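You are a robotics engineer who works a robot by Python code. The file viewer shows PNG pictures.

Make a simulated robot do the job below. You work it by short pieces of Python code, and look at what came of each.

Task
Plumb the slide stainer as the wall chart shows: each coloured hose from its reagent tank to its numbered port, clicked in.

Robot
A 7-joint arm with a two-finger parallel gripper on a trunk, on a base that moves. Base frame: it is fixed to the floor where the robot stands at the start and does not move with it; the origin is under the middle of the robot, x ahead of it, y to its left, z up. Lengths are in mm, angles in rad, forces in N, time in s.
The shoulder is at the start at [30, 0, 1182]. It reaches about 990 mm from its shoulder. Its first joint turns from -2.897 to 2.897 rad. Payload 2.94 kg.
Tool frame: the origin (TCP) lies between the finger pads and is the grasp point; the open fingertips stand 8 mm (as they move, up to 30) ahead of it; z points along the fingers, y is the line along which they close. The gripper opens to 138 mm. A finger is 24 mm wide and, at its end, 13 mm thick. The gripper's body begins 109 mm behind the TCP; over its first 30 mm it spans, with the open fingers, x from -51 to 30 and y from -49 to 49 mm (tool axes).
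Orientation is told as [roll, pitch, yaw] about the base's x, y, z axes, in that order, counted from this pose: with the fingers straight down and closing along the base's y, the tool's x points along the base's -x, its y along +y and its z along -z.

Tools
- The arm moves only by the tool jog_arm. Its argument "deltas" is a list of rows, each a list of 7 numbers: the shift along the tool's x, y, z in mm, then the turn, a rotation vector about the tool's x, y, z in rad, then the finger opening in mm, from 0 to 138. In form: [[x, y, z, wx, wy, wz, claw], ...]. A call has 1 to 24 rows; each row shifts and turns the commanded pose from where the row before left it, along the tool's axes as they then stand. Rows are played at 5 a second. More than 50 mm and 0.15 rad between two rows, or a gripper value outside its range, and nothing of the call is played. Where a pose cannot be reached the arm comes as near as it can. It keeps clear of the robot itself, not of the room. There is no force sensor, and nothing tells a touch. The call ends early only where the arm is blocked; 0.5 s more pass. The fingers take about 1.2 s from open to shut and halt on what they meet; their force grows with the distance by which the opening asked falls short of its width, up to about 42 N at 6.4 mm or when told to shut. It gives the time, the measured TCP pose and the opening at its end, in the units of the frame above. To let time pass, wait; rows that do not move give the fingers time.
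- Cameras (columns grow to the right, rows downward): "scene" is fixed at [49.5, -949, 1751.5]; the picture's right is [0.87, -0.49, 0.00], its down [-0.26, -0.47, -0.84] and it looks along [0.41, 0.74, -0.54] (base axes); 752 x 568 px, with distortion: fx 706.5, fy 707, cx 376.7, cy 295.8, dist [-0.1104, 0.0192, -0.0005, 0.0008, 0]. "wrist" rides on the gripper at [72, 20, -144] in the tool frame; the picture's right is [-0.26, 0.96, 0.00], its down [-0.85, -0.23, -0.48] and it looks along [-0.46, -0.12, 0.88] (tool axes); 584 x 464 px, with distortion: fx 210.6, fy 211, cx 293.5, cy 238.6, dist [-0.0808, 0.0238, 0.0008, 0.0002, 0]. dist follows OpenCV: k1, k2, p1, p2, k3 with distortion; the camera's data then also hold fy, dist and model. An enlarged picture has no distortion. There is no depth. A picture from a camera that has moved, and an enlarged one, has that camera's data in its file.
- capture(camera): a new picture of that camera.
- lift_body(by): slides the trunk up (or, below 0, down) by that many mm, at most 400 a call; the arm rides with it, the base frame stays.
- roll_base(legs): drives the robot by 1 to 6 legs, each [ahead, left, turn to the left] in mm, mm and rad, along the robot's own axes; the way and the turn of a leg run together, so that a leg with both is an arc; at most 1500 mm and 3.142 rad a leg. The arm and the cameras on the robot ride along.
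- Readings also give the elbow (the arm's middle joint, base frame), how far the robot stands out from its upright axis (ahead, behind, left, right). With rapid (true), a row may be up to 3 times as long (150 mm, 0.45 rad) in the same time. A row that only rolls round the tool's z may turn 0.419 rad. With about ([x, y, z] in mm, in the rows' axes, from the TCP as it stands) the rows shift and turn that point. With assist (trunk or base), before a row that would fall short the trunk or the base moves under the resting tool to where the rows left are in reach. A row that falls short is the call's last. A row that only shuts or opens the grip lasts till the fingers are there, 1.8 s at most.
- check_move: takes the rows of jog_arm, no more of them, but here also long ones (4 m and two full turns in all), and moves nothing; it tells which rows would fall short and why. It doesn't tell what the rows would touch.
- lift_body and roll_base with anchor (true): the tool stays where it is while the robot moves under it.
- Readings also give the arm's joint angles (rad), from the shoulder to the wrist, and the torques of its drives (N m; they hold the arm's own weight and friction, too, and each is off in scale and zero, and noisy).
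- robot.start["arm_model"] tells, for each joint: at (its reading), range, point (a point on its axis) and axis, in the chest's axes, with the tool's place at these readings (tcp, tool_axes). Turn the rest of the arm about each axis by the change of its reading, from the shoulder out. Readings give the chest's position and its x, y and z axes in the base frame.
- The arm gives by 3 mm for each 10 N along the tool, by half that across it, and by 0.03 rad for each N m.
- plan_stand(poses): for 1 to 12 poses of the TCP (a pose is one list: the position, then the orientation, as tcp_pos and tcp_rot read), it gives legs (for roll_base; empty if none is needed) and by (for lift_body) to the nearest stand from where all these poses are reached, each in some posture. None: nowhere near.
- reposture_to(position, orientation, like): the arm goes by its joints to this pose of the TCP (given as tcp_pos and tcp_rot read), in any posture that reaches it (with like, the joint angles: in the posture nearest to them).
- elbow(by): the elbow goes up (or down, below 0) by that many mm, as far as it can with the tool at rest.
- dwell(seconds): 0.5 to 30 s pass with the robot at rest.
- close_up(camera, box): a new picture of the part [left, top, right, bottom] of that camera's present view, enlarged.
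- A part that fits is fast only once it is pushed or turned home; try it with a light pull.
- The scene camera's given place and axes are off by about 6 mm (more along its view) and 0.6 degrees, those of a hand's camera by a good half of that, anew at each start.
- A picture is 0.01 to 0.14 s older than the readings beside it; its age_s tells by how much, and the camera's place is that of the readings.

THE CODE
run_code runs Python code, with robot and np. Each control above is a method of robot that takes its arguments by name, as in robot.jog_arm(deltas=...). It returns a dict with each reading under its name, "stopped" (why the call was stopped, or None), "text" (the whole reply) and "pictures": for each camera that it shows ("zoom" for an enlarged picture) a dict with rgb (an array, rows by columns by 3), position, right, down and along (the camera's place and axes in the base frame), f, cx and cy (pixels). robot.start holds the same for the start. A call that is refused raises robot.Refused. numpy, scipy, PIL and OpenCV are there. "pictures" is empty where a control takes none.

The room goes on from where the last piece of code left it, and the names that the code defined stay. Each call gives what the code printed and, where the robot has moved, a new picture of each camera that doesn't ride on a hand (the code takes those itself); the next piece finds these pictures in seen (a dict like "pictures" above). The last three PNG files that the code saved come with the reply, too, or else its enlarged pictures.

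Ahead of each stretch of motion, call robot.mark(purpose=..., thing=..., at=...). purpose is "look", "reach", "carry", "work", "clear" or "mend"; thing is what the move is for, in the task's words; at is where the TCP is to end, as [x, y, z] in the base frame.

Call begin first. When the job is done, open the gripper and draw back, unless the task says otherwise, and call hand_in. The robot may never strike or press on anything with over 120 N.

Request:
begin()

```text
The code runs in /workdir/runs/start0.
time: 0.0
tcp_pos: [253.0, -234.5, 1311.0]
tcp_rot: [0.001, -0.001, 0.001]
finger_gap: 138.0
joint angles: [0.024, -0.215, -0.637, 1.716, -0.127, 1.599, -0.653]
joint torques: [-0.95, -4.44, 1.39, -6.99, 0.08, 0.07, 0.02]
elbow: [-17.8, -19.4, 1541.3]
trunk travel left (down, up): [-402.0, 52.0]
robot x, y, heading: [2.9, 1.8, -0.003]
stands out: [305.0, 283.0, 283.0, 327.0]
chest position: [0.3, 0.8, 1182.7]
chest axes: [[1.0, 0.0, 0.0], [0.0, 1.0, 0.0], [0.0, 0.0, 1.0]]
at 0 s; pictures: scene
```

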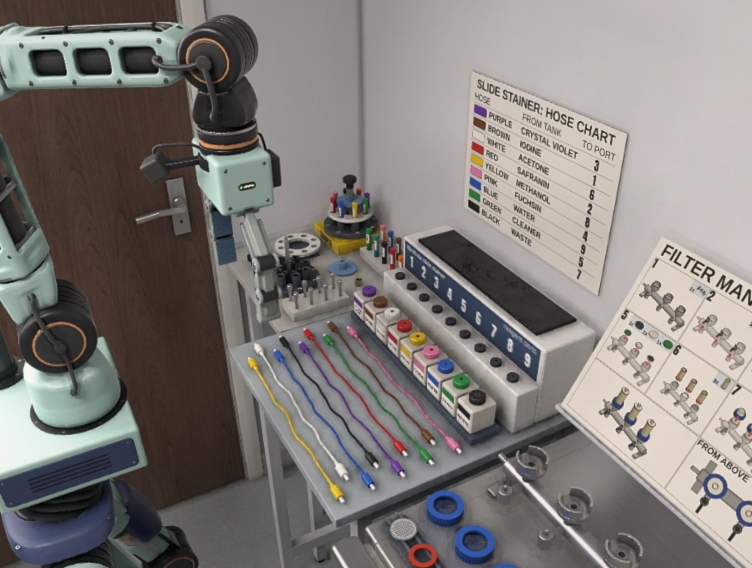

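```python
print(robot.start.keys())
for k,v in robot.start.items():
    if k not in('pictures',): print(k, v)
from PIL import Image
def save(p,n): Image.fromarray(p['rgb']).save(n)
r=robot.close_up(camera='scene',box=[455,60,645,300]); save(r['pictures']['zoom'],'a.png')
print({k:v for k,v in r['pictures']['zoom'].items() if k!='rgb'}, r['pictures']['zoom']['rgb'].shape)
r=robot.close_up(camera='scene',box=[340,240,560,450]); save(r['pictures']['zoom'],'b.png')
r=robot.close_up(camera='scene',box=[230,310,480,520]); save(r['pictures']['zoom'],'c.png')
```

```text
dict_keys(['stopped', 'text', 'time', 'tcp_pos', 'tcp_rot', 'finger_gap', 'joint angles', 'joint torques', 'elbow', 'trunk travel left (down, up)', 'robot x, y, heading', 'stands out', 'chest position', 'chest axes', 'pictures', 'arm_model'])
stopped None
text time: 0.0
tcp_pos: [253.0, -234.5, 1311.0]
tcp_rot: [0.001, -0.001, 0.001]
finger_gap: 138.0
joint angles: [0.024, -0.215, -0.637, 1.716, -0.127, 1.599, -0.653]
joint torques: [-0.95, -4.44, 1.39, -6.99, 0.08, 0.07, 0.02]
elbow: [-17.8, -19.4, 1541.3]
trunk travel left (down, up): [-402.0, 52.0]
robot x, y, heading: [2.9, 1.8, -0.003]
stands out: [305.0, 283.0, 283.0, 327.0]
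chest position: [0.3, 0.8, 1182.7]
chest axes: [[1.0, 0.0, 0.0], [0.0, 1.0, 0.0], [0.0, 0.0, 1.0]]
time 0.0
tcp_pos [253.0, -234.5, 1311.0]
tcp_rot [0.001, -0.001, 0.001]
finger_gap 138.0
joint angles [0.024, -0.215, -0.637, 1.716, -0.127, 1.599, -0.653]
joint torques [-0.95, -4.44, 1.39, -6.99, 0.08, 0.07, 0.02]
elbow [-17.8, -19.4, 1541.3]
trunk travel left (down, up) [-402.0, 52.0]
robot x, y, heading [2.9, 1.8, -0.003]
stands out [305.0, 283.0, 283.0, 327.0]
chest position [0.3, 0.8, 1182.7]
chest axes [[1.0, 0.0, 0.0], [0.0, 1.0, 0.0], [0.0, 0.0, 1.0]]
arm_model {'at': [0.02426, -0.2152, -0.63635, 1.71653, -0.12706, 1.5989, -0.65275], 'range': [[-2.86234, 2.86234], [-1.46608, 2.05949], [-2.56563, 2.56563], [0.03491, 2.56563], [-2.86234, 2.86234], [-2.00713, 2.00713], [-3.00197, 3.00197]], 'point': [[30.0, 0.0, -140.0], [30.0, 0.0, 0.0], [7.0, 0.6, 105.5], [-20.5, -19.1, 357.6], [65.1, -90.0, 394.6], [254.0, -234.5, 401.3], [254.0, -234.5, 331.3]], 'axis': [[0.0, 0.0, -1.0], [0.0242, 0.9997, 0.0], [-0.2135, 0.0052, 0.9769], [0.5998, 0.79, 0.1269], [0.794, -0.6073, 0.0281], [0.6075, 0.7943, 0.0003], [0.0001, 0.0003, -1.0]], 'slides': [False, False, False, False, False, False, False], 'tcp': [254.1, -234.5, 129.3], 'tool_axes': [[-1.0, 0.0002, -0.0001], [0.0002, 1.0, 0.0003], [0.0001, 0.0003, -1.0]]}
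{'position': array([  49.5, -949. , 1751.5]), 'right': array([ 0.8742, -0.4855,  0.    ]), 'down': array([-0.2598, -0.4678, -0.8448]), 'along': array([ 0.4102,  0.7385, -0.5351]), 'f': 1625.8, 'cx': -31.5, 'cy': 557.1, 'age_s': 0.037} (567, 752, 3)
at 0 s; pictures: a.png, b.png, c.png
```

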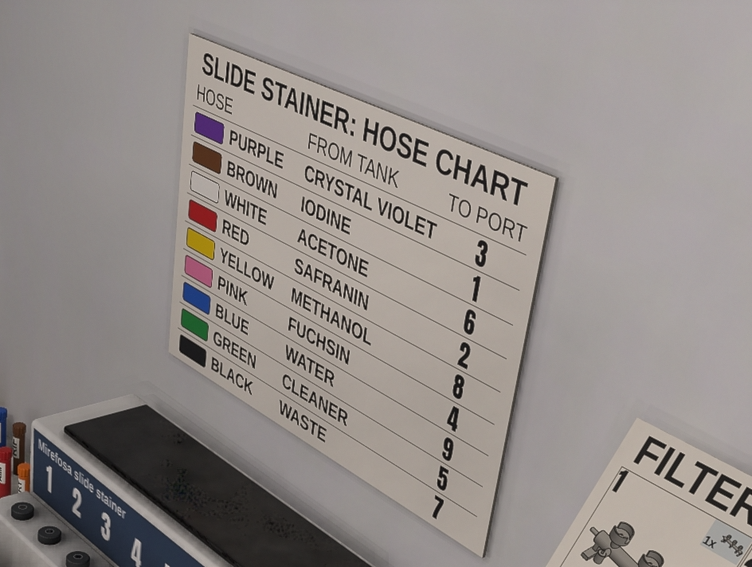

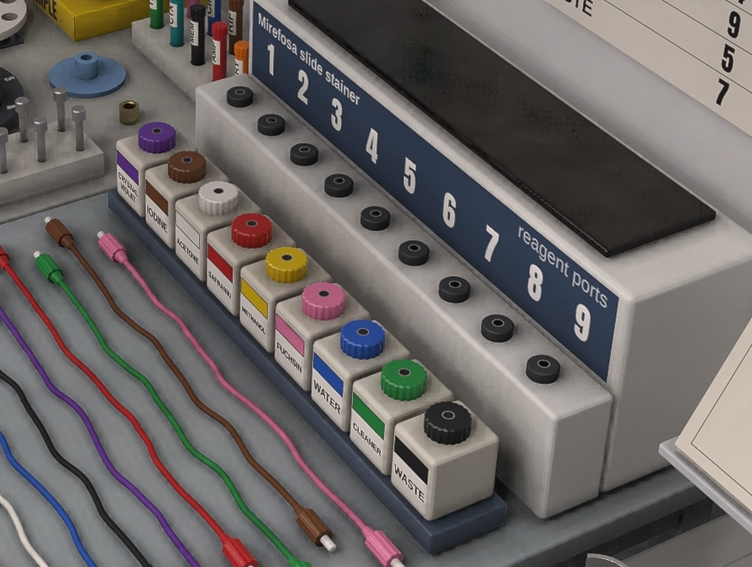

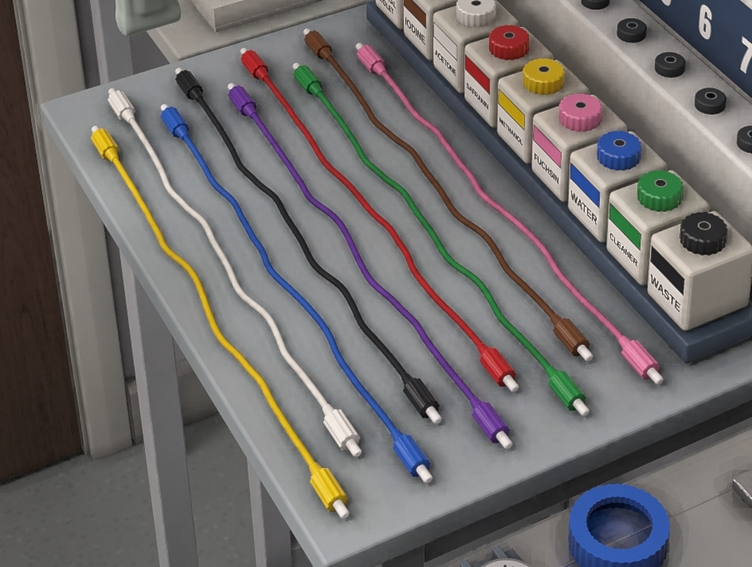

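```python
r=robot.capture(camera='wrist'); w0=r['pictures']['wrist']; save(w0,'a.png')
print({k:v for k,v in w0.items() if k!='rgb'})
r=robot.close_up(camera='scene',box=[310,425,440,520]); save(r['pictures']['zoom'],'b.png')
r=robot.close_up(camera='scene',box=[420,335,545,430]); save(r['pictures']['zoom'],'c.png')
print({k:v for k,v in robot.start['pictures']['scene'].items() if k!='rgb'})
```

```text
{'position': array([ 182.1, -215. , 1454.9]), 'right': array([ 2.635e-01,  9.646e-01, -5.000e-04]), 'down': array([ 0.8486, -0.2316,  0.4757]), 'along': array([ 0.4588, -0.1257, -0.8796]), 'f': 210.6, 'cx': 293.5, 'cy': 238.6, 'fy': 211.0, 'dist': array([-0.0808,  0.0238,  0.0008,  0.0002,  0.    ]), 'model': 'radial', 'age_s': 0.028}
{'position': array([  49.5, -949. , 1751.5]), 'right': array([ 0.8742, -0.4855,  0.    ]), 'down': array([-0.2598, -0.4678, -0.8448]), 'along': array([ 0.4102,  0.7385, -0.5351]), 'f': 706.5, 'cx': 376.7, 'cy': 295.8, 'fy': 707.0, 'dist': array([-0.1104,  0.0192, -0.0005,  0.0008,  0.    ]), 'model': 'radial', 'age_s': 0.037}
at 0 s; pictures: a.png, b.png, c.png
```

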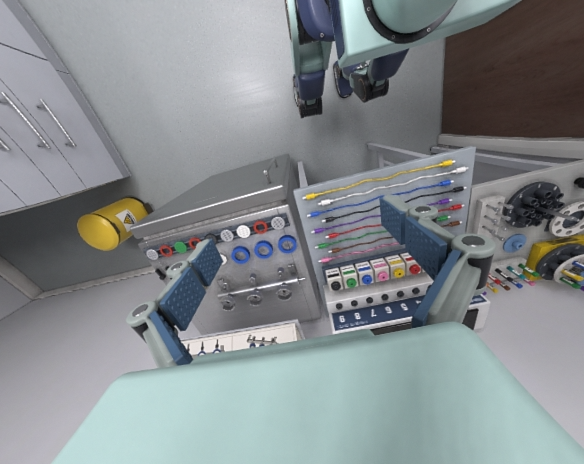

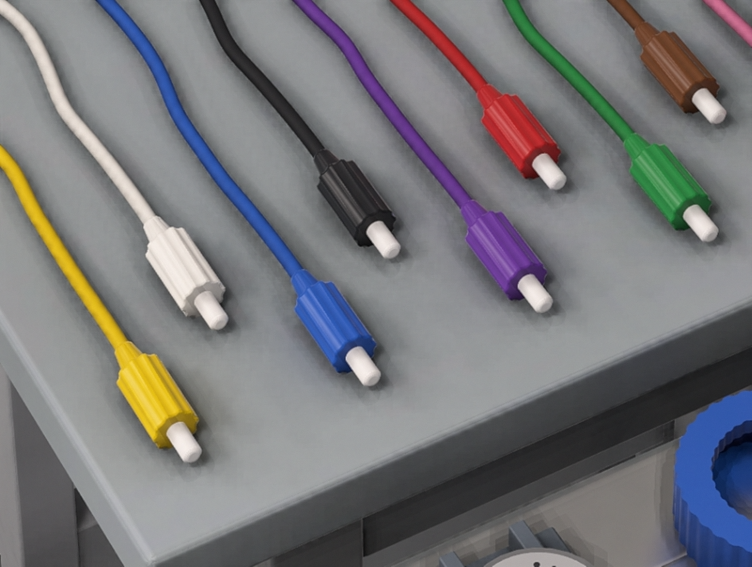

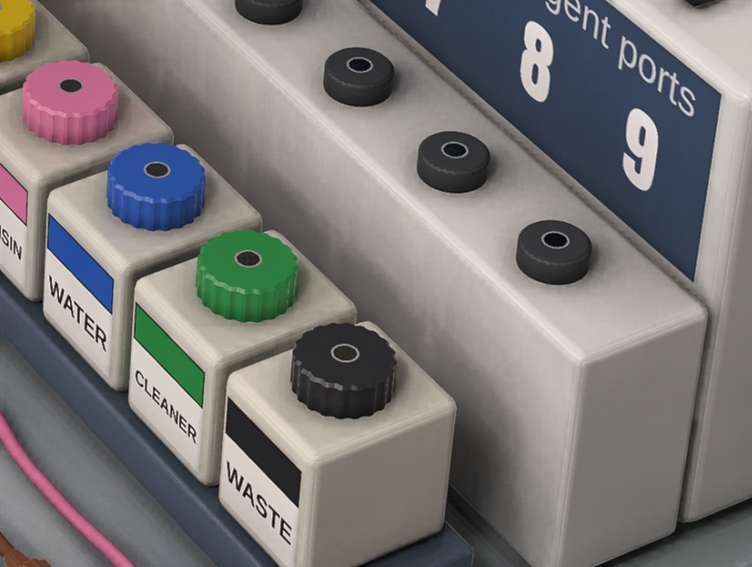

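```python
import cv2
def zoom(cam,box,name=None):
    p=robot.close_up(camera=cam,box=[int(b) for b in box])['pictures']['zoom']
    if name: save(p,name)
    return p
def ray(p,uv):
    u,v=uv
    if 'dist' in p and p['dist'] is not None and np.any(p['dist']):
        K=np.array([[p['f'],0,p['cx']],[0,p.get('fy',p['f']),p['cy']],[0,0,1.]])
        xy=cv2.undistortPointsIter(np.array([[[u,v]]],float),K,np.array(p['dist'],float),None,None,(3,100,1e-9))[0,0]
    else: xy=[(u-p['cx'])/p['f'],(v-p['cy'])/p.get('fy',p['f'])]
    d=xy[0]*np.array(p['right'])+xy[1]*np.array(p['down'])+np.array(p['along'])
    return np.array(p['position'],float),d/np.linalg.norm(d)
def proj(p,X):
    X=np.array(X,float)-p['position']
    x,y,z=X@p['right'],X@p['down'],X@p['along']
    x,y=x/z,y/z
    if 'dist' in p and p['dist'] is not None:
        k1,k2,p1,p2,k3=p['dist']; r2=x*x+y*y; s=1+k1*r2+k2*r2*r2+k3*r2**3
        x,y=x*s+2*p1*x*y+p2*(r2+2*x*x), y*s+p1*(r2+2*y*y)+2*p2*x*y
    return np.array([p['f']*x+p['cx'],p.get('fy',p['f'])*y+p['cy']])
def tri(obs):
    A=np.zeros((3,3));b=np.zeros(3);rs=[ray(p,uv) for p,uv in obs]
    for o,d in rs:
        M=np.eye(3)-np.outer(d,d);A+=M;b+=M@o
    X=np.linalg.solve(A,b)
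    return X,[round(float(np.linalg.norm(np.cross(X-o,d))),1) for o,d in rs]
def onz(p,uv,z):
    o,d=ray(p,uv); return o+d*(z-o[2])/d[2]
wa=zoom('wrist',[295,175,400,275],'a.png')
wb=zoom('wrist',[320,240,430,335],'b.png')
wc=zoom('wrist',[390,145,490,240],'c.png')
sa=zoom('scene',[310,425,440,520]); sb=zoom('scene',[420,335,545,430])
for p in (wa,wb,wc): print({k:v for k,v in p.items() if k!='rgb'},p['rgb'].shape)
```

```text
{'position': array([ 182.1, -215. , 1454.9]), 'right': array([ 2.635e-01,  9.646e-01, -5.000e-04]), 'down': array([ 0.8486, -0.2316,  0.4757]), 'along': array([ 0.4588, -0.1257, -0.8796]), 'f': 950.4, 'cx': 41.6, 'cy': 294.5, 'age_s': 0.028} (462, 584, 3)
{'position': array([ 182.1, -215. , 1454.9]), 'right': array([ 2.635e-01,  9.646e-01, -5.000e-04]), 'down': array([ 0.8486, -0.2316,  0.4757]), 'along': array([ 0.4588, -0.1257, -0.8796]), 'f': 982.1, 'cx': -102.6, 'cy': -6.4, 'age_s': 0.028} (462, 584, 3)
{'position': array([ 182.1, -215. , 1454.9]), 'right': array([ 2.635e-01,  9.646e-01, -5.000e-04]), 'down': array([ 0.8486, -0.2316,  0.4757]), 'along': array([ 0.4588, -0.1257, -0.8796]), 'f': 960.4, 'cx': -410.2, 'cy': 455.9, 'age_s': 0.028} (462, 584, 3)
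at 0 s; pictures: a.png, b.png, c.png
```

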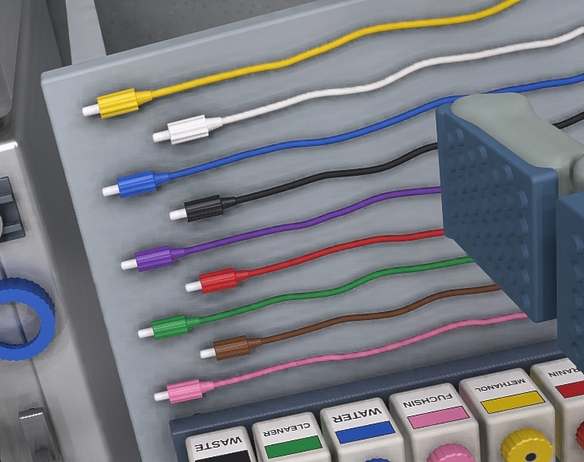

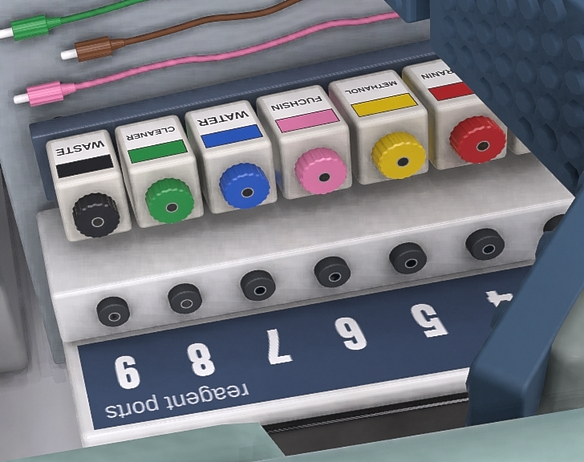

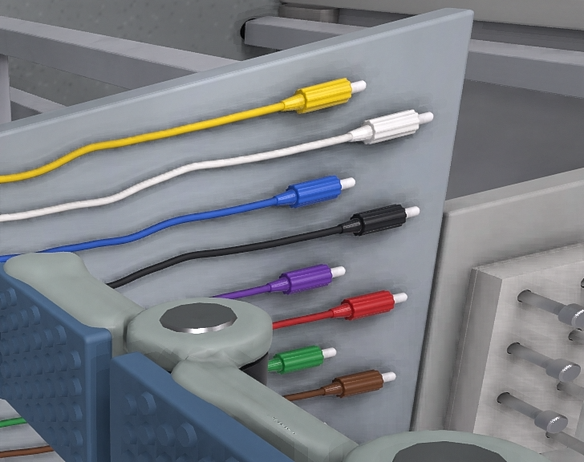

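```python
tips_s={'yellow':(190,455),'white':(217,324),'blue':(371,380),'black':(391,252),'purple':(542,305),'red':(556,184),'green':(708,235),'brown':(716,117)}
tips_w={'yellow':(84,112),'white':(154,136),'blue':(104,191),'black':(171,215),'purple':(123,265),'red':(187,286),'green':(140,333),'brown':(202,353)}
for k in tips_s: print(k,*tri([(sa,tips_s[k]),(wa,tips_w[k])]))
hs={'p9':(555,240),'p8':(454,150),'p7':(359,65),'black':(344,353),'green':(248,259),'blue':(157,169),'pink':(71,86)}
hw={'p9':(114,317),'p8':(186,304),'p7':(260,290),'black':(97,222),'green':(172,207),'blue':(247,192),'pink':(324,177)}
for k in hs: print(k,*tri([(sb,hs[k]),(wb,hw[k])]))
print('corner',tri([(sa,(150,560)),(wa,(41,74))]))
sc=zoom('scene',[230,310,360,400],'a.png')
sd=zoom('scene',[345,255,475,355],'b.png')
se=zoom('scene',[400,215,610,375],'c.png')
```

```text
yellow [ 376.07868801 -238.81978169  858.24608989] [4.7, 4.7]
white [ 404.86265109 -198.35688613  857.02561312] [5.2, 5.2]
blue [ 433.97576293 -239.06174728  856.9741147 ] [5.2, 5.2]
black [ 463.21303281 -198.72619511  856.99318342] [5.1, 5.1]
purple [ 491.70449815 -239.03061271  857.32267017] [5.0, 5.0]
red [ 520.88807923 -198.58847535  856.24228639] [5.2, 5.2]
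green [ 549.63427575 -239.3757459   856.95003846] [5.0, 5.0]
brown [ 579.13858314 -198.563572    856.24805627] [5.0, 5.0]
p9 [ 738.08920721 -206.79938774  955.89538591] [4.4, 4.4]
p8 [ 738.86999574 -156.04811232  955.71083499] [4.2, 4.2]
p7 [ 740.34905421 -104.45273734  954.58615548] [4.3, 4.3]
black [ 663.51571826 -203.31549127  939.81446236] [4.5, 4.5]
green [ 665.03707267 -151.7152218   938.38000378] [4.5, 4.5]
blue [ 665.39644634 -101.07745367  938.48634882] [4.6, 4.6]
pink [666.40516368 -49.9234481  937.64411877] [4.3, 4.3]
corner (array([ 349.79970855, -260.15254698,  850.17222589]), [7.6, 7.6])
at 0 s; pictures: a.png, b.png, c.png
```

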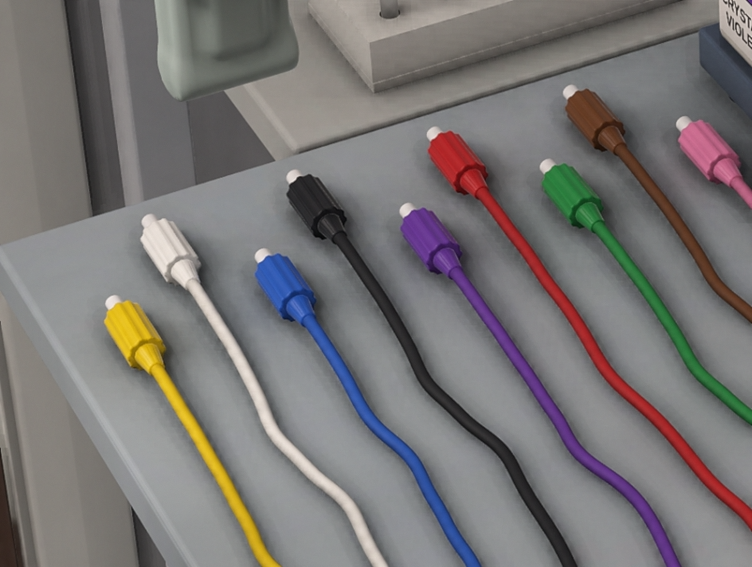

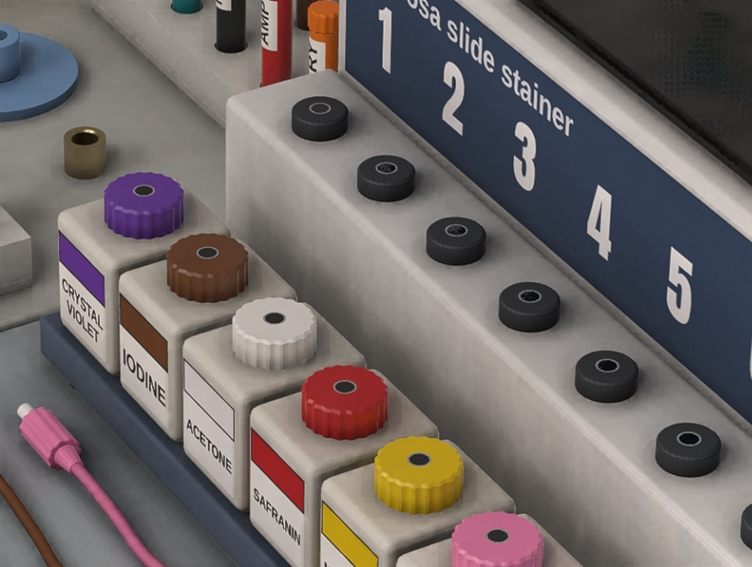

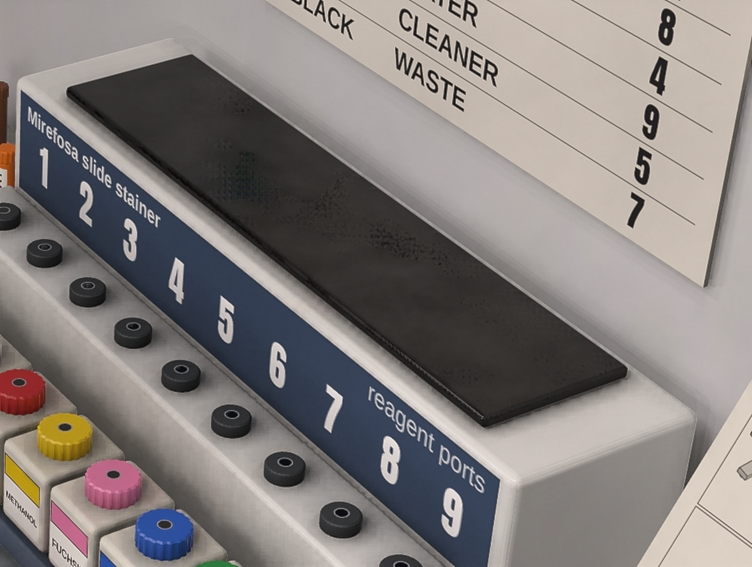

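```python
sg=zoom('scene',[130,130,350,330],'a.png')
sf=zoom('scene',[410,385,530,475],'b.png')
wg=zoom('wrist',[100,180,520,400],'c.png')
ts={'yellow':(112,300),'white':(149,218),'blue':(262,253),'black':(293,175),'purple':(407,208),'red':(434,132),'green':(547,164),'brown':(570,90)}
tw={'yellow':(365,86),'white':(431,117),'blue':(354,182),'black':(419,211),'purple':(344,271),'red':(406,297),'green':(335,352),'brown':(395,376)}
for k in ts: print(k,*tri([(sc,ts[k]),(wc,tw[k])]))
```

```text
yellow [380.67621602 203.58463263 855.74820952] [4.2, 4.2]
white [409.81755332 243.45649685 856.09276275] [4.5, 4.5]
blue [439.14730719 204.63443417 854.27056233] [4.5, 4.5]
black [469.48597997 247.51745771 852.13315551] [4.1, 4.1]
purple [498.12384866 205.53384142 852.94587286] [4.3, 4.3]
red [528.30276337 247.91631859 851.29493329] [4.1, 4.1]
green [556.66251283 205.9480253  852.3203501 ] [4.2, 4.2]
brown [587.15606675 248.63726174 850.6453756 ] [4.0, 4.0]
at 0 s; pictures: a.png, b.png, c.png
```

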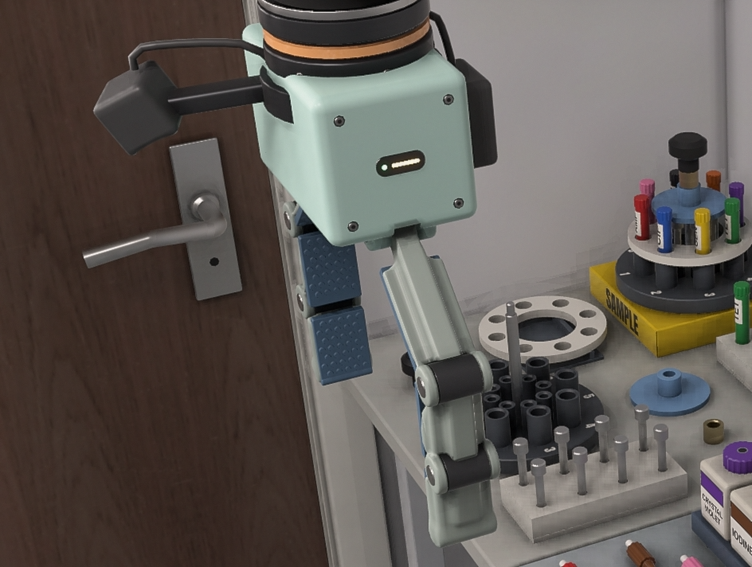

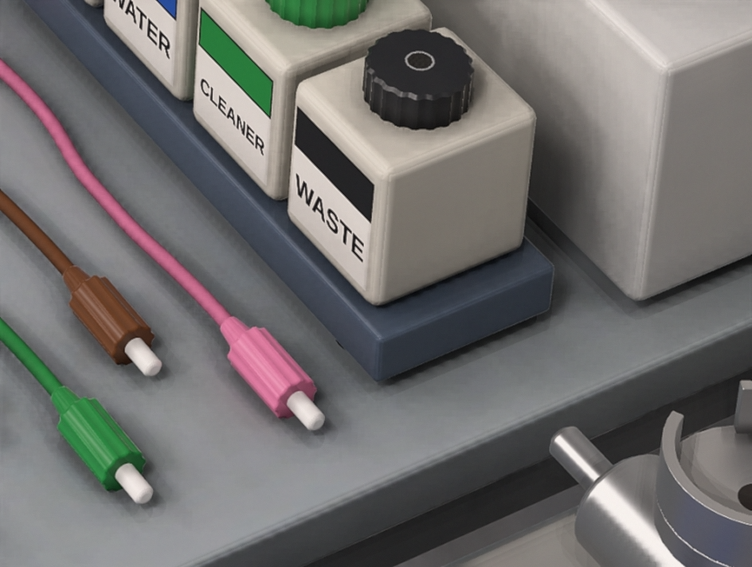

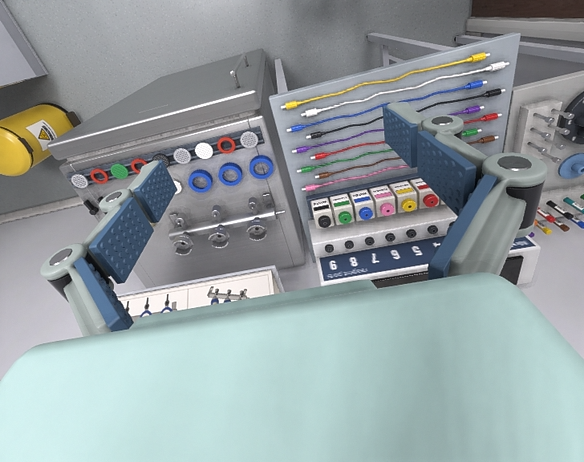

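```python
np.set_printoptions(precision=1,suppress=True,linewidth=150)
def onx(p,uv,x,ax=0):
    o,d=ray(p,uv); return o+d*(x-o[ax])/d[ax]
# scene-only measurement with plug axis at z=857 
zt=848
print('pink tip',onz(sf,(316,423),857),'shoulder',onz(sf,(294,399),857),'cone end',onz(sf,(226,321),857))
c=onz(sf,(381,381),zt); print('tray corner',c, 'tray top',onx(sf,(381,340),c[1],1))
ztr=onx(sf,(381,340),c[1],1)[2]
t=onz(sf,(378,305),ztr); print('tank corner',t,'top',onx(sf,(380,170),t[1],1),'back',onz(sf,(524,245),ztr))
print('hole',onz(sf,(420,61),938))
s=onz(sf,(640,301),zt); print('shelf corner',s,onx(sf,(668,68),s[1],1))
print('shelf back',onz(sb,(708,312),945),onz(sb,(584,362),945))
wl=zoom('wrist',[120,225,240,345],'a.png')
wr=zoom('wrist',[370,185,500,305],'b.png')
sh=zoom('scene',[190,190,300,330],'c.png')
```

```text
pink tip [ 613.7 -237.6  857. ] shoulder [ 613.7 -226.7  857. ] cone end [ 614.4 -191.   857. ]
tray corner [ 645.5 -225.7  848. ] tray top [ 644.  -225.7  864.8]
tank corner [ 651.7 -213.5  864.8] top [ 647.7 -213.5  918.4] back [ 704.1 -213.8  864.8]
hole [ 670.6 -198.6  938. ]
shelf corner [ 731.9 -235.9  848. ] [ 730.2 -235.9  938.5]
shelf back [ 771.9 -242.4  945. ] [ 724.8 -242.5  945. ]
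at 0 s; pictures: a.png, b.png, c.png
```

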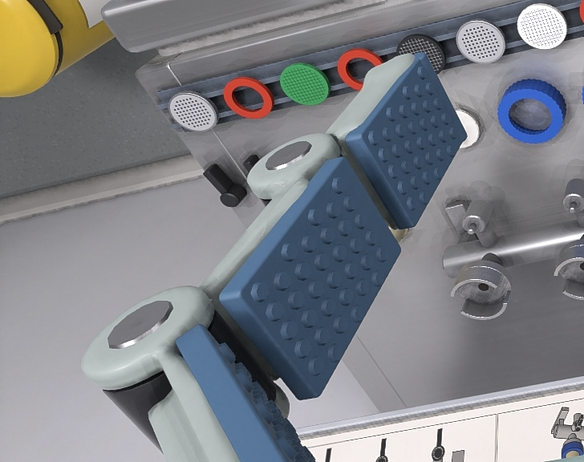

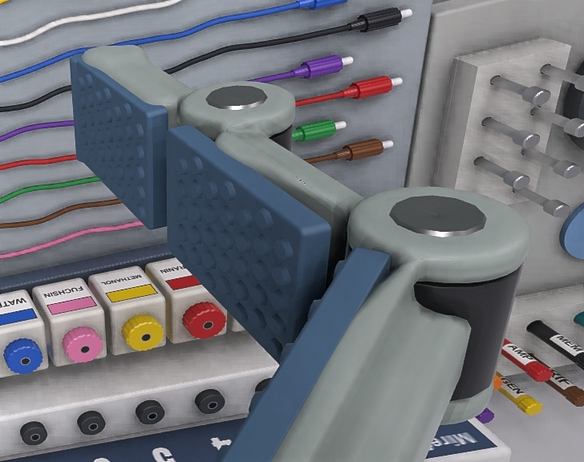

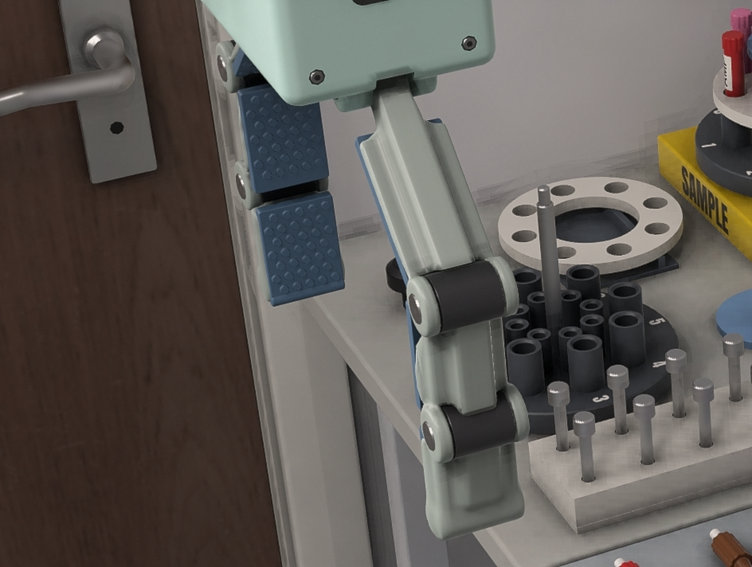

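```python
from scipy.spatial.transform import Rotation as Rot
R0=np.diag([-1.,1,-1])
def rpy2R(r): return Rot.from_euler('xyz',r).as_matrix()@R0
def R2rpy(R): return Rot.from_matrix(R@R0.T).as_euler('xyz')
st=robot.start
P=np.array(st['tcp_pos']);R=rpy2R(st['tcp_rot'])
def totool(p,P,R):
    q=dict(p); q['position']=R.T@(p['position']-P)
    for k in('right','down','along'): q[k]=R.T@p[k]
    return q
a=totool(wl,P,R); b=totool(wr,P,R)
print(a['position'],a['right']*100,a['down']*100,a['along']*100)
print('L pad', [onx(a,uv,-69,1) for uv in[(425,55),(467,140),(412,228),(357,135),(342,158),(240,293),(320,397),(401,252)]])
print('R pad', [onx(b,uv,69,1) for uv in[(72,58),(77,160),(152,229),(153,112),(169,128),(303,230)]])
print('L joints',[onx(a,uv,14,0) for uv in[(288,156),(140,322),(250,180),(82,360),(365,78)]])
print('R joints',[onx(b,uv,14,0) for uv in[(235,97),(437,214),(296,105),(528,215),(140,47)]])
print(totool(sh,P,R)['position'])
c=totool(sh,P,R)
print('scene far pad',[onx(c,uv,69,1) for uv in[(272,302),(345,287),(257,208),(333,195)]])
```

```text
[  70.7   19.7 -144. ] [-26.4  96.4   0.2] [-84.9 -23.2 -47.5] [-45.8 -12.7  88. ]
L pad [array([  8., -69.,  10.]), array([-15.7, -69. ,   9. ]), array([-13.4, -69. , -25. ]), array([  9.8, -69. , -24.6]), array([  9.5, -69. , -31.4]), array([  9.7, -69. , -64.1]), array([-13.1, -69. , -64.3]), array([-13.8, -69. , -31.4])]
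R pad [array([ 9. , 69. ,  5.5]), array([-15.4,  69. ,   7.4]), array([-11.9,  69. , -28.5]), array([ 11.3,  69. , -30.1]), array([ 10.8,  69. , -35.4]), array([ 11.5,  69. , -67.8])]
L joints [array([ 14. , -75.5, -34.4]), array([ 14. , -76.9, -71.2]), array([ 14. , -79.8, -39.8]), array([ 14. , -81.5, -76.3]), array([ 14. , -72.4,  -8.8])]
R joints [array([ 14. ,  77.9, -36.7]), array([ 14. ,  79.1, -73.1]), array([ 14. ,  82.6, -43.3]), array([ 14. ,  85.3, -76.3]), array([14. , 76. , -9.5])]
[ 203.8 -713.9 -441.4]
scene far pad [array([ 0. , 69. ,  8.3]), array([-24.1,  69. ,   9.5]), array([  0.6,  69. , -25.6]), array([-23.9,  69. , -23.9])]
at 0 s; pictures: none, as the robot has not moved
```

```python
import time
UP=np.array([0,0,1.])
def unit(v): v=np.array(v,float); return v/np.linalg.norm(v)
def R_pick(az,e):
    # az: azimuth (deg) of nipple direction; e: elevation of tool (deg)
    a,e=np.radians(az),np.radians(e); n=np.array([np.cos(a),np.sin(a),0])
    z=n*np.cos(e)-UP*np.sin(e); x=n*np.sin(e)+UP*np.cos(e)
    return np.column_stack([x,np.cross(z,x),z])
def R_ins(az,e):
    # tool tilted e from vertical, pointing toward azimuth az, camera below
    a,e=np.radians(az),np.radians(e); n=np.array([np.cos(a),np.sin(a),0])
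    z=n*np.sin(e)-UP*np.cos(e); x=-n*np.cos(e)-UP*np.sin(e)
    return np.column_stack([x,np.cross(z,x),z])
print(R_ins(0,0), R2rpy(R_pick(-90,45))*57.3, R2rpy(R_pick(90,45))*57.3,R2rpy(R_ins(0,45))*57.3)
```

```text
[[-1. -0.  0.]
 [-0.  1.  0.]
 [-0.  0. -1.]] [ 0. 45. 90.] [  0.  45. -90.] [  0. -45.   0.]
at 0 s; pictures: none, as the robot has not moved
```

```python
class S: pass
S.P=np.array(st['tcp_pos'],float); S.R=rpy2R(st['tcp_rot']); S.g=138.; S.mP=S.P.copy(); S.mR=S.R.copy(); S.last=st
def rv(R): return Rot.from_matrix(R).as_rotvec()
def rm(v): return Rot.from_rotvec(v).as_matrix()
def path(wps,v=42,w=0.13,blend=0.35,ease=True,start=None):
    P0,Ra,g0=start if start else (S.P,S.R,S.g)
    K=[(P0,Ra,g0)]
    for wp in wps:
        p,r,g=(list(wp)+[None]*3)[:3]
        K.append((np.array(p,float) if p is not None else K[-1][0], r if r is not None else K[-1][1], g if g is not None else K[-1][2]))
    def lerp(a,b,t): return (a[0]+(b[0]-a[0])*t, a[1]@rm(rv(a[1].T@b[1])*t), a[2]+(b[2]-a[2])*t)
    D=[K[0]]; cur=K[0]
    for i in range(1,len(K)):
        if i<len(K)-1 and blend>0:
            a=lerp(K[i],K[i-1],blend); b=lerp(K[i],K[i+1],blend)
            D+=[lerp(cur,a,t) for t in np.linspace(0,1,21)[1:]]
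            D+=[lerp(lerp(a,K[i],t),lerp(K[i],b,t),t) for t in np.linspace(0,1,21)[1:]]; cur=b
        else:
            D+=[lerp(cur,K[i],t) for t in np.linspace(0,1,21)[1:]]; cur=K[i]
    s=np.r_[0,np.cumsum([max(np.linalg.norm(b[0]-a[0])/v,np.linalg.norm(rv(a[1].T@b[1]))/w,1e-6) for a,b in zip(D,D[1:])])]
    L=s[-1]
    if ease and L>1.5:
        n=int(np.ceil(L+1)); wts=np.ones(n); wts[0]=wts[-1]=0.5
    else: n=max(1,int(np.ceil(L-1e-6))); wts=np.ones(n)
    out=[]
    for u in np.cumsum(wts)/wts.sum()*L:
        j=min(max(np.searchsorted(s,u),1),len(s)-1)
        out.append(lerp(D[j-1],D[j],min(1,(u-s[j-1])/(s[j]-s[j-1]))))
    return out
def rows_of(poses,start=None):
    P,R,_=start if start else (S.P,S.R,S.g); rows=[]
    for p,r,g in poses:
        rows.append([*map(float,R.T@(p-P)),*map(float,rv(R.T@r)),float(np.clip(g,0,138))]); P,R=p,r
    return rows
def upd(r):
    S.last=r; S.mP=np.array(r['tcp_pos'],float); S.mR=rpy2R(r['tcp_rot'])
def play(poses,quiet=False,**kw):
    for i in range(0,len(poses),24):
        ch=poses[i:i+24]
        r=robot.jog_arm(deltas=rows_of(ch),**kw); upd(r)
        S.P,S.R,S.g=ch[-1]
        err=S.mP-S.P
        if not quiet: print('t',r['time'],'tcp',S.mP,'err',err,'rot err',np.degrees(rv(S.mR@S.R.T)),'gap',r['finger_gap'],'q',r['joint angles'])
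        if r['stopped']:
            print('STOPPED',r['text']); raise RuntimeError('stopped')
    return r
def go(wps,**kw): return play(path(wps,**kw))
def chk(wps,start=None):
    P,R,g=S.P,S.R,S.g; ps=[]
    for wp in wps:
        p,r,gg=(list(wp)+[None]*3)[:3]
        P=np.array(p,float) if p is not None else P; R=r if r is not None else R; g=gg if gg is not None else g
        ps.append((P,R,g))
    print(robot.check_move(deltas=rows_of(ps))['text'])
Ra=R_pick(-90+12,50)
chk([([560,-165,985],Ra,30),([608,-190,870],Ra),([608,-190,990],Ra),([650,-50,1020],R_ins(0,50)),([650,-50,970],None),([600,100,1050],None),([608,150,950],R_pick(78,50)),([608,150,870],None),([600,100,1050],None),([725,50,1000],R_ins(0,50))])
```

```text
every row is in reach
at 0 s; pictures: scene
```

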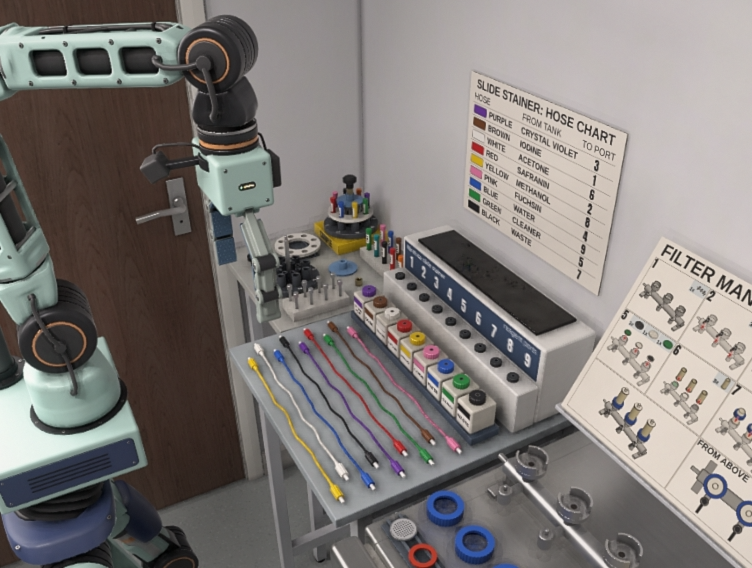

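```python
VIEWS={}
def snap(name):
    p=robot.capture(camera='wrist'); upd(p); VIEWS[name]=dict(P=S.mP.copy(),R=S.mR.copy(),full=p['pictures']['wrist'],z={})
    return VIEWS[name]['full']
VIEWS['v0']=dict(P=np.array(st['tcp_pos']),R=rpy2R(st['tcp_rot']),full=w0,z={})
def zat(cam,full,X,half=49,name=None):
    u,v=proj(full,X); H,W=full['rgb'].shape[:2]; hv=half*H/W
    u=np.clip(u,half,W-half); v=np.clip(v,hv,H-hv)
    return zoom(cam,[round(u-half),round(v-hv),round(u+half),round(v+hv)],name)
COL=['purple','brown','white','red','yellow','pink','blue','green','black']
PORT=dict(purple=3,brown=1,white=6,red=2,yellow=8,pink=4,blue=9,green=5,black=7)
H={}
for i,c in enumerate(COL): H[c]=np.array([671.-i*0.9,205-51.*i,938])
for i in range(9): H['p%d'%(i+1)]=np.array([746.-i*0.9,203-51.2*i,955])
def grab_holes(name):
    V=VIEWS[name]
    for k,X in H.items():
        u,v=proj(V['full'],X)
        if (X-V['full']['position'])@V['full']['along']>50 and 10<u<574 and 10<v<454: V['z'][k]=zat('wrist',V['full'],X)
grab_holes('v0')
SC=robot.capture(camera='scene')['pictures']['scene']
SZ={k:zat('scene',SC,X,62) for k,X in H.items()}
robot.mark(purpose='reach',thing='pink hose',at=[605,-190,872])
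Rh=S.R@rm(rv(S.R.T@Ra)*0.45)
go([([470,-150,1130],Rh,40)])
save(snap('v1'),'a.png'); grab_holes('v1'); print(S.last['text'])
```

```text
t 2.3 tcp [ 470.8 -150.6 1129.7] err [ 0.8 -0.6 -0.3] rot err [-0.2  0.4 -0.2] gap 39.6 q [-0.182, 0.342, -0.384, 1.717, -0.244, 1.162, -0.852]
Traceback (most recent call last):
  File "code10", line 26, in <module>
    save(snap('v1'),'a.png'); grab_holes('v1'); print(S.last['text'])
         ~~~~^^^^^^
  File "code10", line 3, in snap
    p=robot.capture(camera='wrist'); upd(p); VIEWS[name]=dict(P=S.mP.copy(),R=S.mR.copy(),full=p['pictures']['wrist'],z={})
                                     ~~~^^^
  File "code9", line 36, in upd
    S.last=r; S.mP=np.array(r['tcp_pos'],float); S.mR=rpy2R(r['tcp_rot'])
                            ~^^^^^^^^^^^
KeyError: 'tcp_pos'
at 2 s; pictures: scene, 058_zoom.png, 059_zoom.png, 060_zoom.png
```

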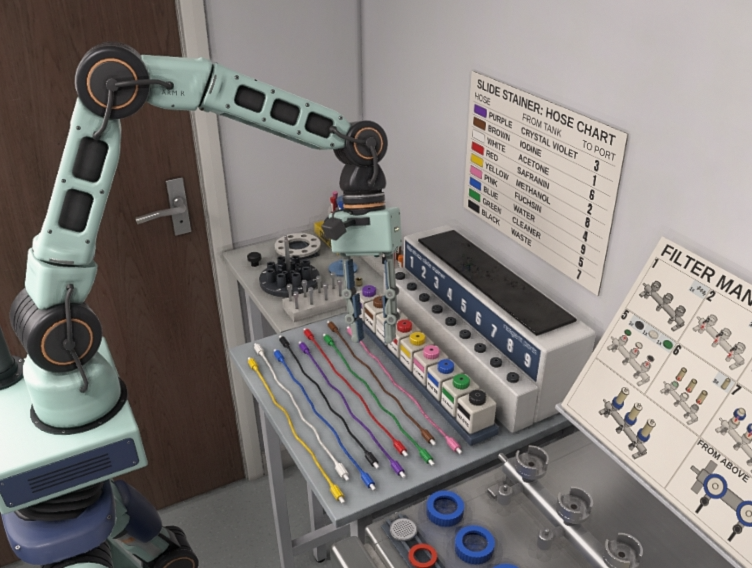

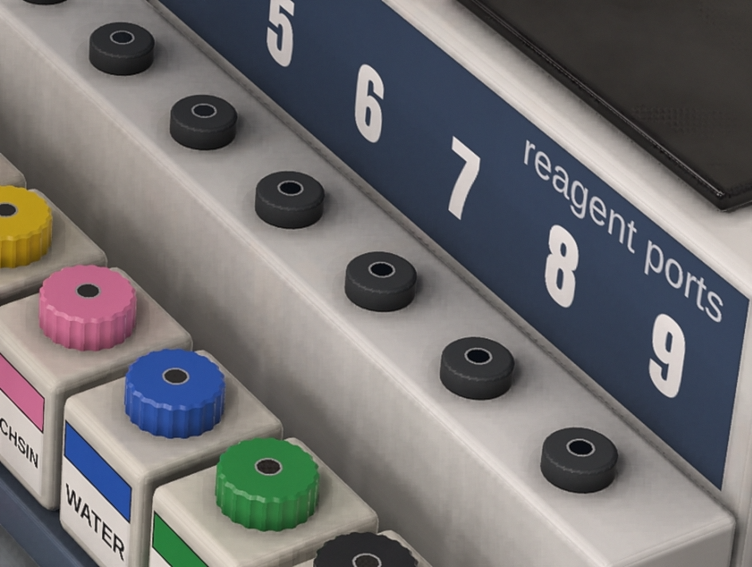

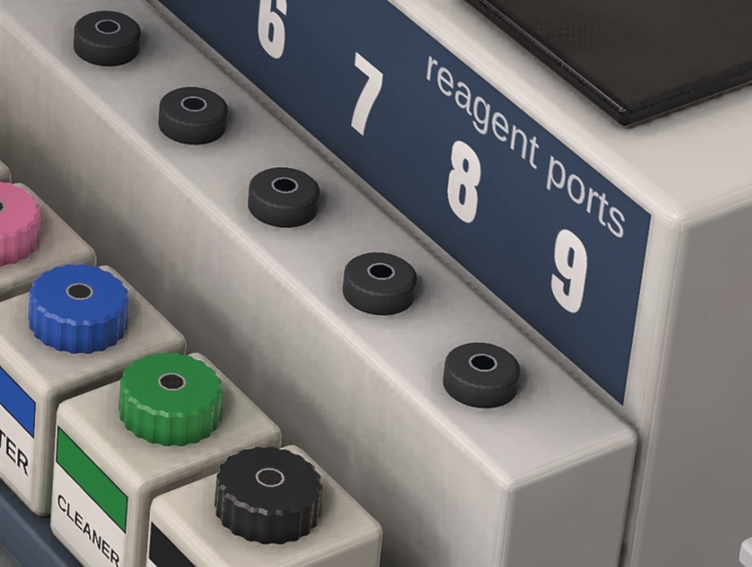

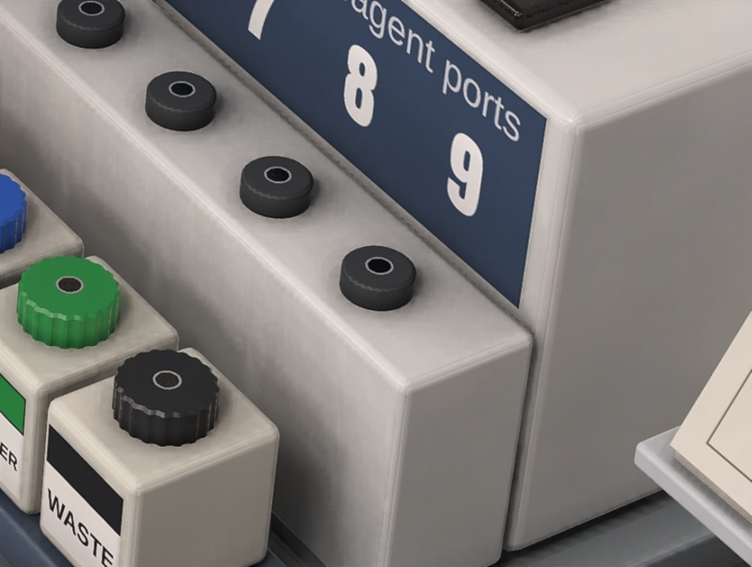

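```python
def snap(name):
    p=robot.capture(camera='wrist'); VIEWS[name]=dict(P=S.mP.copy(),R=S.mR.copy(),cP=S.P.copy(),cR=S.R.copy(),full=p['pictures']['wrist'],z={})
    return VIEWS[name]['full']
f=snap('v1'); grab_holes('v1'); print(S.last['text'])
a=totool(f,S.mP,S.mR); print(a['position'],a['right']*100,a['down']*100,a['along']*100)
a=totool(f,S.P,S.R); print(a['position'],a['right']*100,a['down']*100,a['along']*100)
for i in range(2): print(robot.capture(camera='wrist')['pictures']['wrist']['position'])
save(f,'a.png')
zoom('scene',[310,195,430,345],'b.png')
save(VIEWS['v1']['z']['green'],'c.png'); print(VIEWS['v1']['z'].keys())
```

```text
taken
[  72.5   18.8 -144.9] [-26.1  96.5  -0. ] [-84.9 -23.  -47.6] [-46.  -12.4  87.9]
[  70.9   17.5 -145.2] [-26.3  96.5  -0.1] [-85.3 -23.3 -46.8] [-45.2 -12.2  88.4]
[ 422.3 -136.5 1284.8]
[ 422.3 -136.5 1284.8]
dict_keys(['purple', 'brown', 'white', 'red', 'yellow', 'pink', 'blue', 'green', 'black', 'p1', 'p2', 'p3', 'p4', 'p5', 'p6', 'p7', 'p8', 'p9'])
at 2 s; pictures: a.png, b.png, c.png
```

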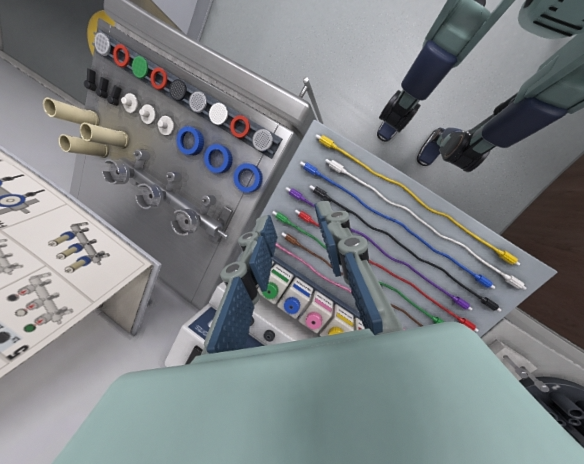

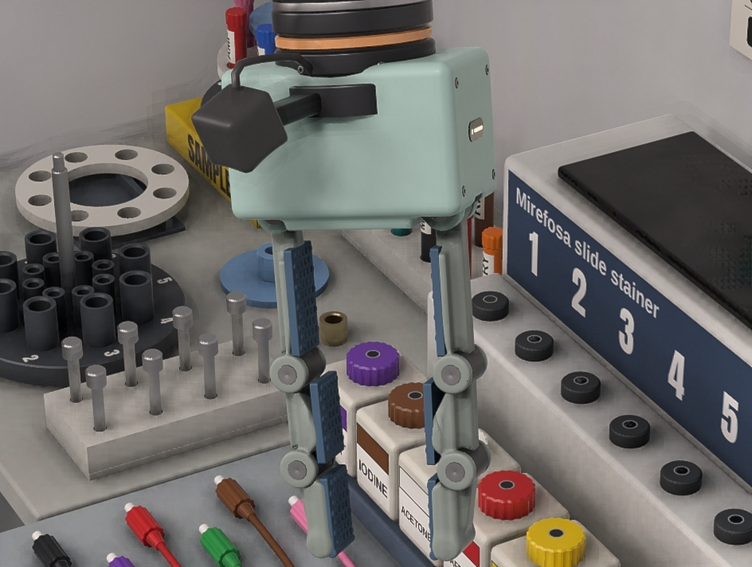

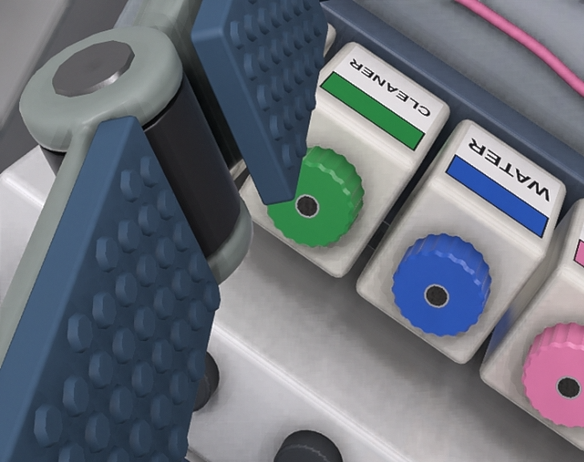

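```python
from scipy import ndimage as ndi
def projN(p,X):
    X=np.asarray(X,float)-p['position']
    x,y,z=X@p['right'],X@p['down'],X@p['along']; x,y=x/z,y/z
    if 'dist' in p and p['dist'] is not None:
        k1,k2,p1,p2,k3=p['dist']; r2=x*x+y*y; s=1+k1*r2+k2*r2*r2+k3*r2**3
        x,y=x*s+2*p1*x*y+p2*(r2+2*x*x), y*s+p1*(r2+2*y*y)+2*p2*x*y
    return np.stack([p['f']*x+p['cx'],p.get('fy',p['f'])*y+p['cy']],-1)
def rect(p,X,half=20,s=8,ex=(0,-1,0),ey=(-1,0,0),halfy=None):
    halfy=halfy or half
    a=np.arange(-half*s,half*s+1)/s; b=np.arange(-halfy*s,halfy*s+1)/s
    G=np.array(X)+a[None,:,None]*np.array(ex)+b[:,None,None]*np.array(ey)
    uv=projN(p,G).astype(np.float32)
    return cv2.remap(p['rgb'],uv[...,0],uv[...,1],cv2.INTER_CUBIC),G
def find_ring(p,X,half=18,rr=4.1):
    s=8; im,G=rect(p,X,half,s); g=im.min(2).astype(np.float32)
    N=24; D=[]
    def sh(dx,dy): return cv2.warpAffine(g,np.float32([[1,0,-dx],[0,1,-dy]]),g.shape[::-1],flags=cv2.INTER_LINEAR,borderMode=cv2.BORDER_REPLICATE)
    for t in np.arange(N)*2*np.pi/N:
        c,d=np.cos(t)*s,np.sin(t)*s
        D.append(sh(c*rr,d*rr)-sh(c*(rr-1.0),d*(rr-1.0)))
    D=np.array(D); sc=np.percentile(D,15,axis=0)+0.3*np.clip(D,-50,120).mean(0)
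    j=np.unravel_index(np.argmax(ndi.gaussian_filter(sc,1)),sc.shape)
    # refine: radial edge (dark->ring) circle fit
    c=np.array([j[1],j[0]],float)
    for it in range(3):
        T=np.arange(48)*2*np.pi/48; rs=np.arange(2.6,4.8,0.05)*s
        xs=c[0]+np.cos(T)[:,None]*rs; ys=c[1]+np.sin(T)[:,None]*rs
        pr=ndi.map_coordinates(g,[ys,xs],order=1); gr=np.gradient(ndi.gaussian_filter1d(pr,2,axis=1),axis=1)
        k=gr.argmax(1); r=rs[k]; A=np.c_[np.cos(T),np.sin(T),np.ones(48)]
        wt=np.ones(48)
        for _ in range(5):
            sol=np.linalg.lstsq(A*wt[:,None],r*wt,rcond=None)[0]; e=r-A@sol; wt=1/np.sqrt(1+(e/1.2)**2)
        c+=sol[:2]
    Y=np.array(X)+(c[0]/s-half)*np.array([0,-1,0])+(c[1]/s-half)*np.array([-1,0,0])
    vis=im.copy(); cv2.circle(vis,(int(c[0]),int(c[1])),int(5.5*s),(255,0,0),1)
    return dict(uv=projN(p,Y),Y=Y,score=float(sc[j]),r=sol[2]/s,res=float(np.median(abs(e)))/s,vis=vis)
def sheet(ims,name,cols=6,size=160,labels=None):
    rows=(len(ims)+cols-1)//cols; out=np.zeros((rows*size,cols*size,3),np.uint8)
    for i,im in enumerate(ims):
        t=cv2.resize(im,(size,size),interpolation=cv2.INTER_AREA)
        if labels: cv2.putText(t,labels[i],(2,12),0,0.42,(0,255,0),1)
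        out[i//cols*size:(i//cols+1)*size,i%cols*size:(i%cols+1)*size]=t
    Image.fromarray(out).save(name)
def detect(Z,name,off=(0,0,0),half=18):
    D={k:find_ring(p,H[k]+off,half) for k,p in Z.items()}
    sheet([d['vis'] for d in D.values()],name,labels=['%s %.0f r%.2f'%(k,d['score'],d['r']) for k,d in D.items()])
    return D
DS=detect(SZ,'a.png'); D0=detect(VIEWS['v0']['z'],'b.png',(-8,-3,0)); D1=detect(VIEWS['v1']['z'],'c.png',(-8,-3,0))
for k,d in DS.items(): print(k,d['Y'])
```

```text
purple [672.9 208.  938. ]
brown [672.7 157.4 938. ]
white [672.2 106.5 938. ]
red [672.   55.8 938. ]
yellow [671.8   4.9 938. ]
pink [671.5 -45.9 938. ]
blue [671.2 -96.7 938. ]
green [ 670.9 -147.5  938. ]
black [ 670.7 -198.2  938. ]
p1 [749.2 204.1 955. ]
p2 [748.6 153.4 955. ]
p3 [748.1 102.6 955. ]
p4 [747.5  51.8 955. ]
p5 [746.9   1.2 955. ]
p6 [746.3 -49.6 955. ]
p7 [ 745.8 -100.4  955. ]
p8 [ 745.2 -151.3  955. ]
p9 [ 744.6 -202.   955. ]
at 2 s; pictures: a.png, b.png, c.png
```

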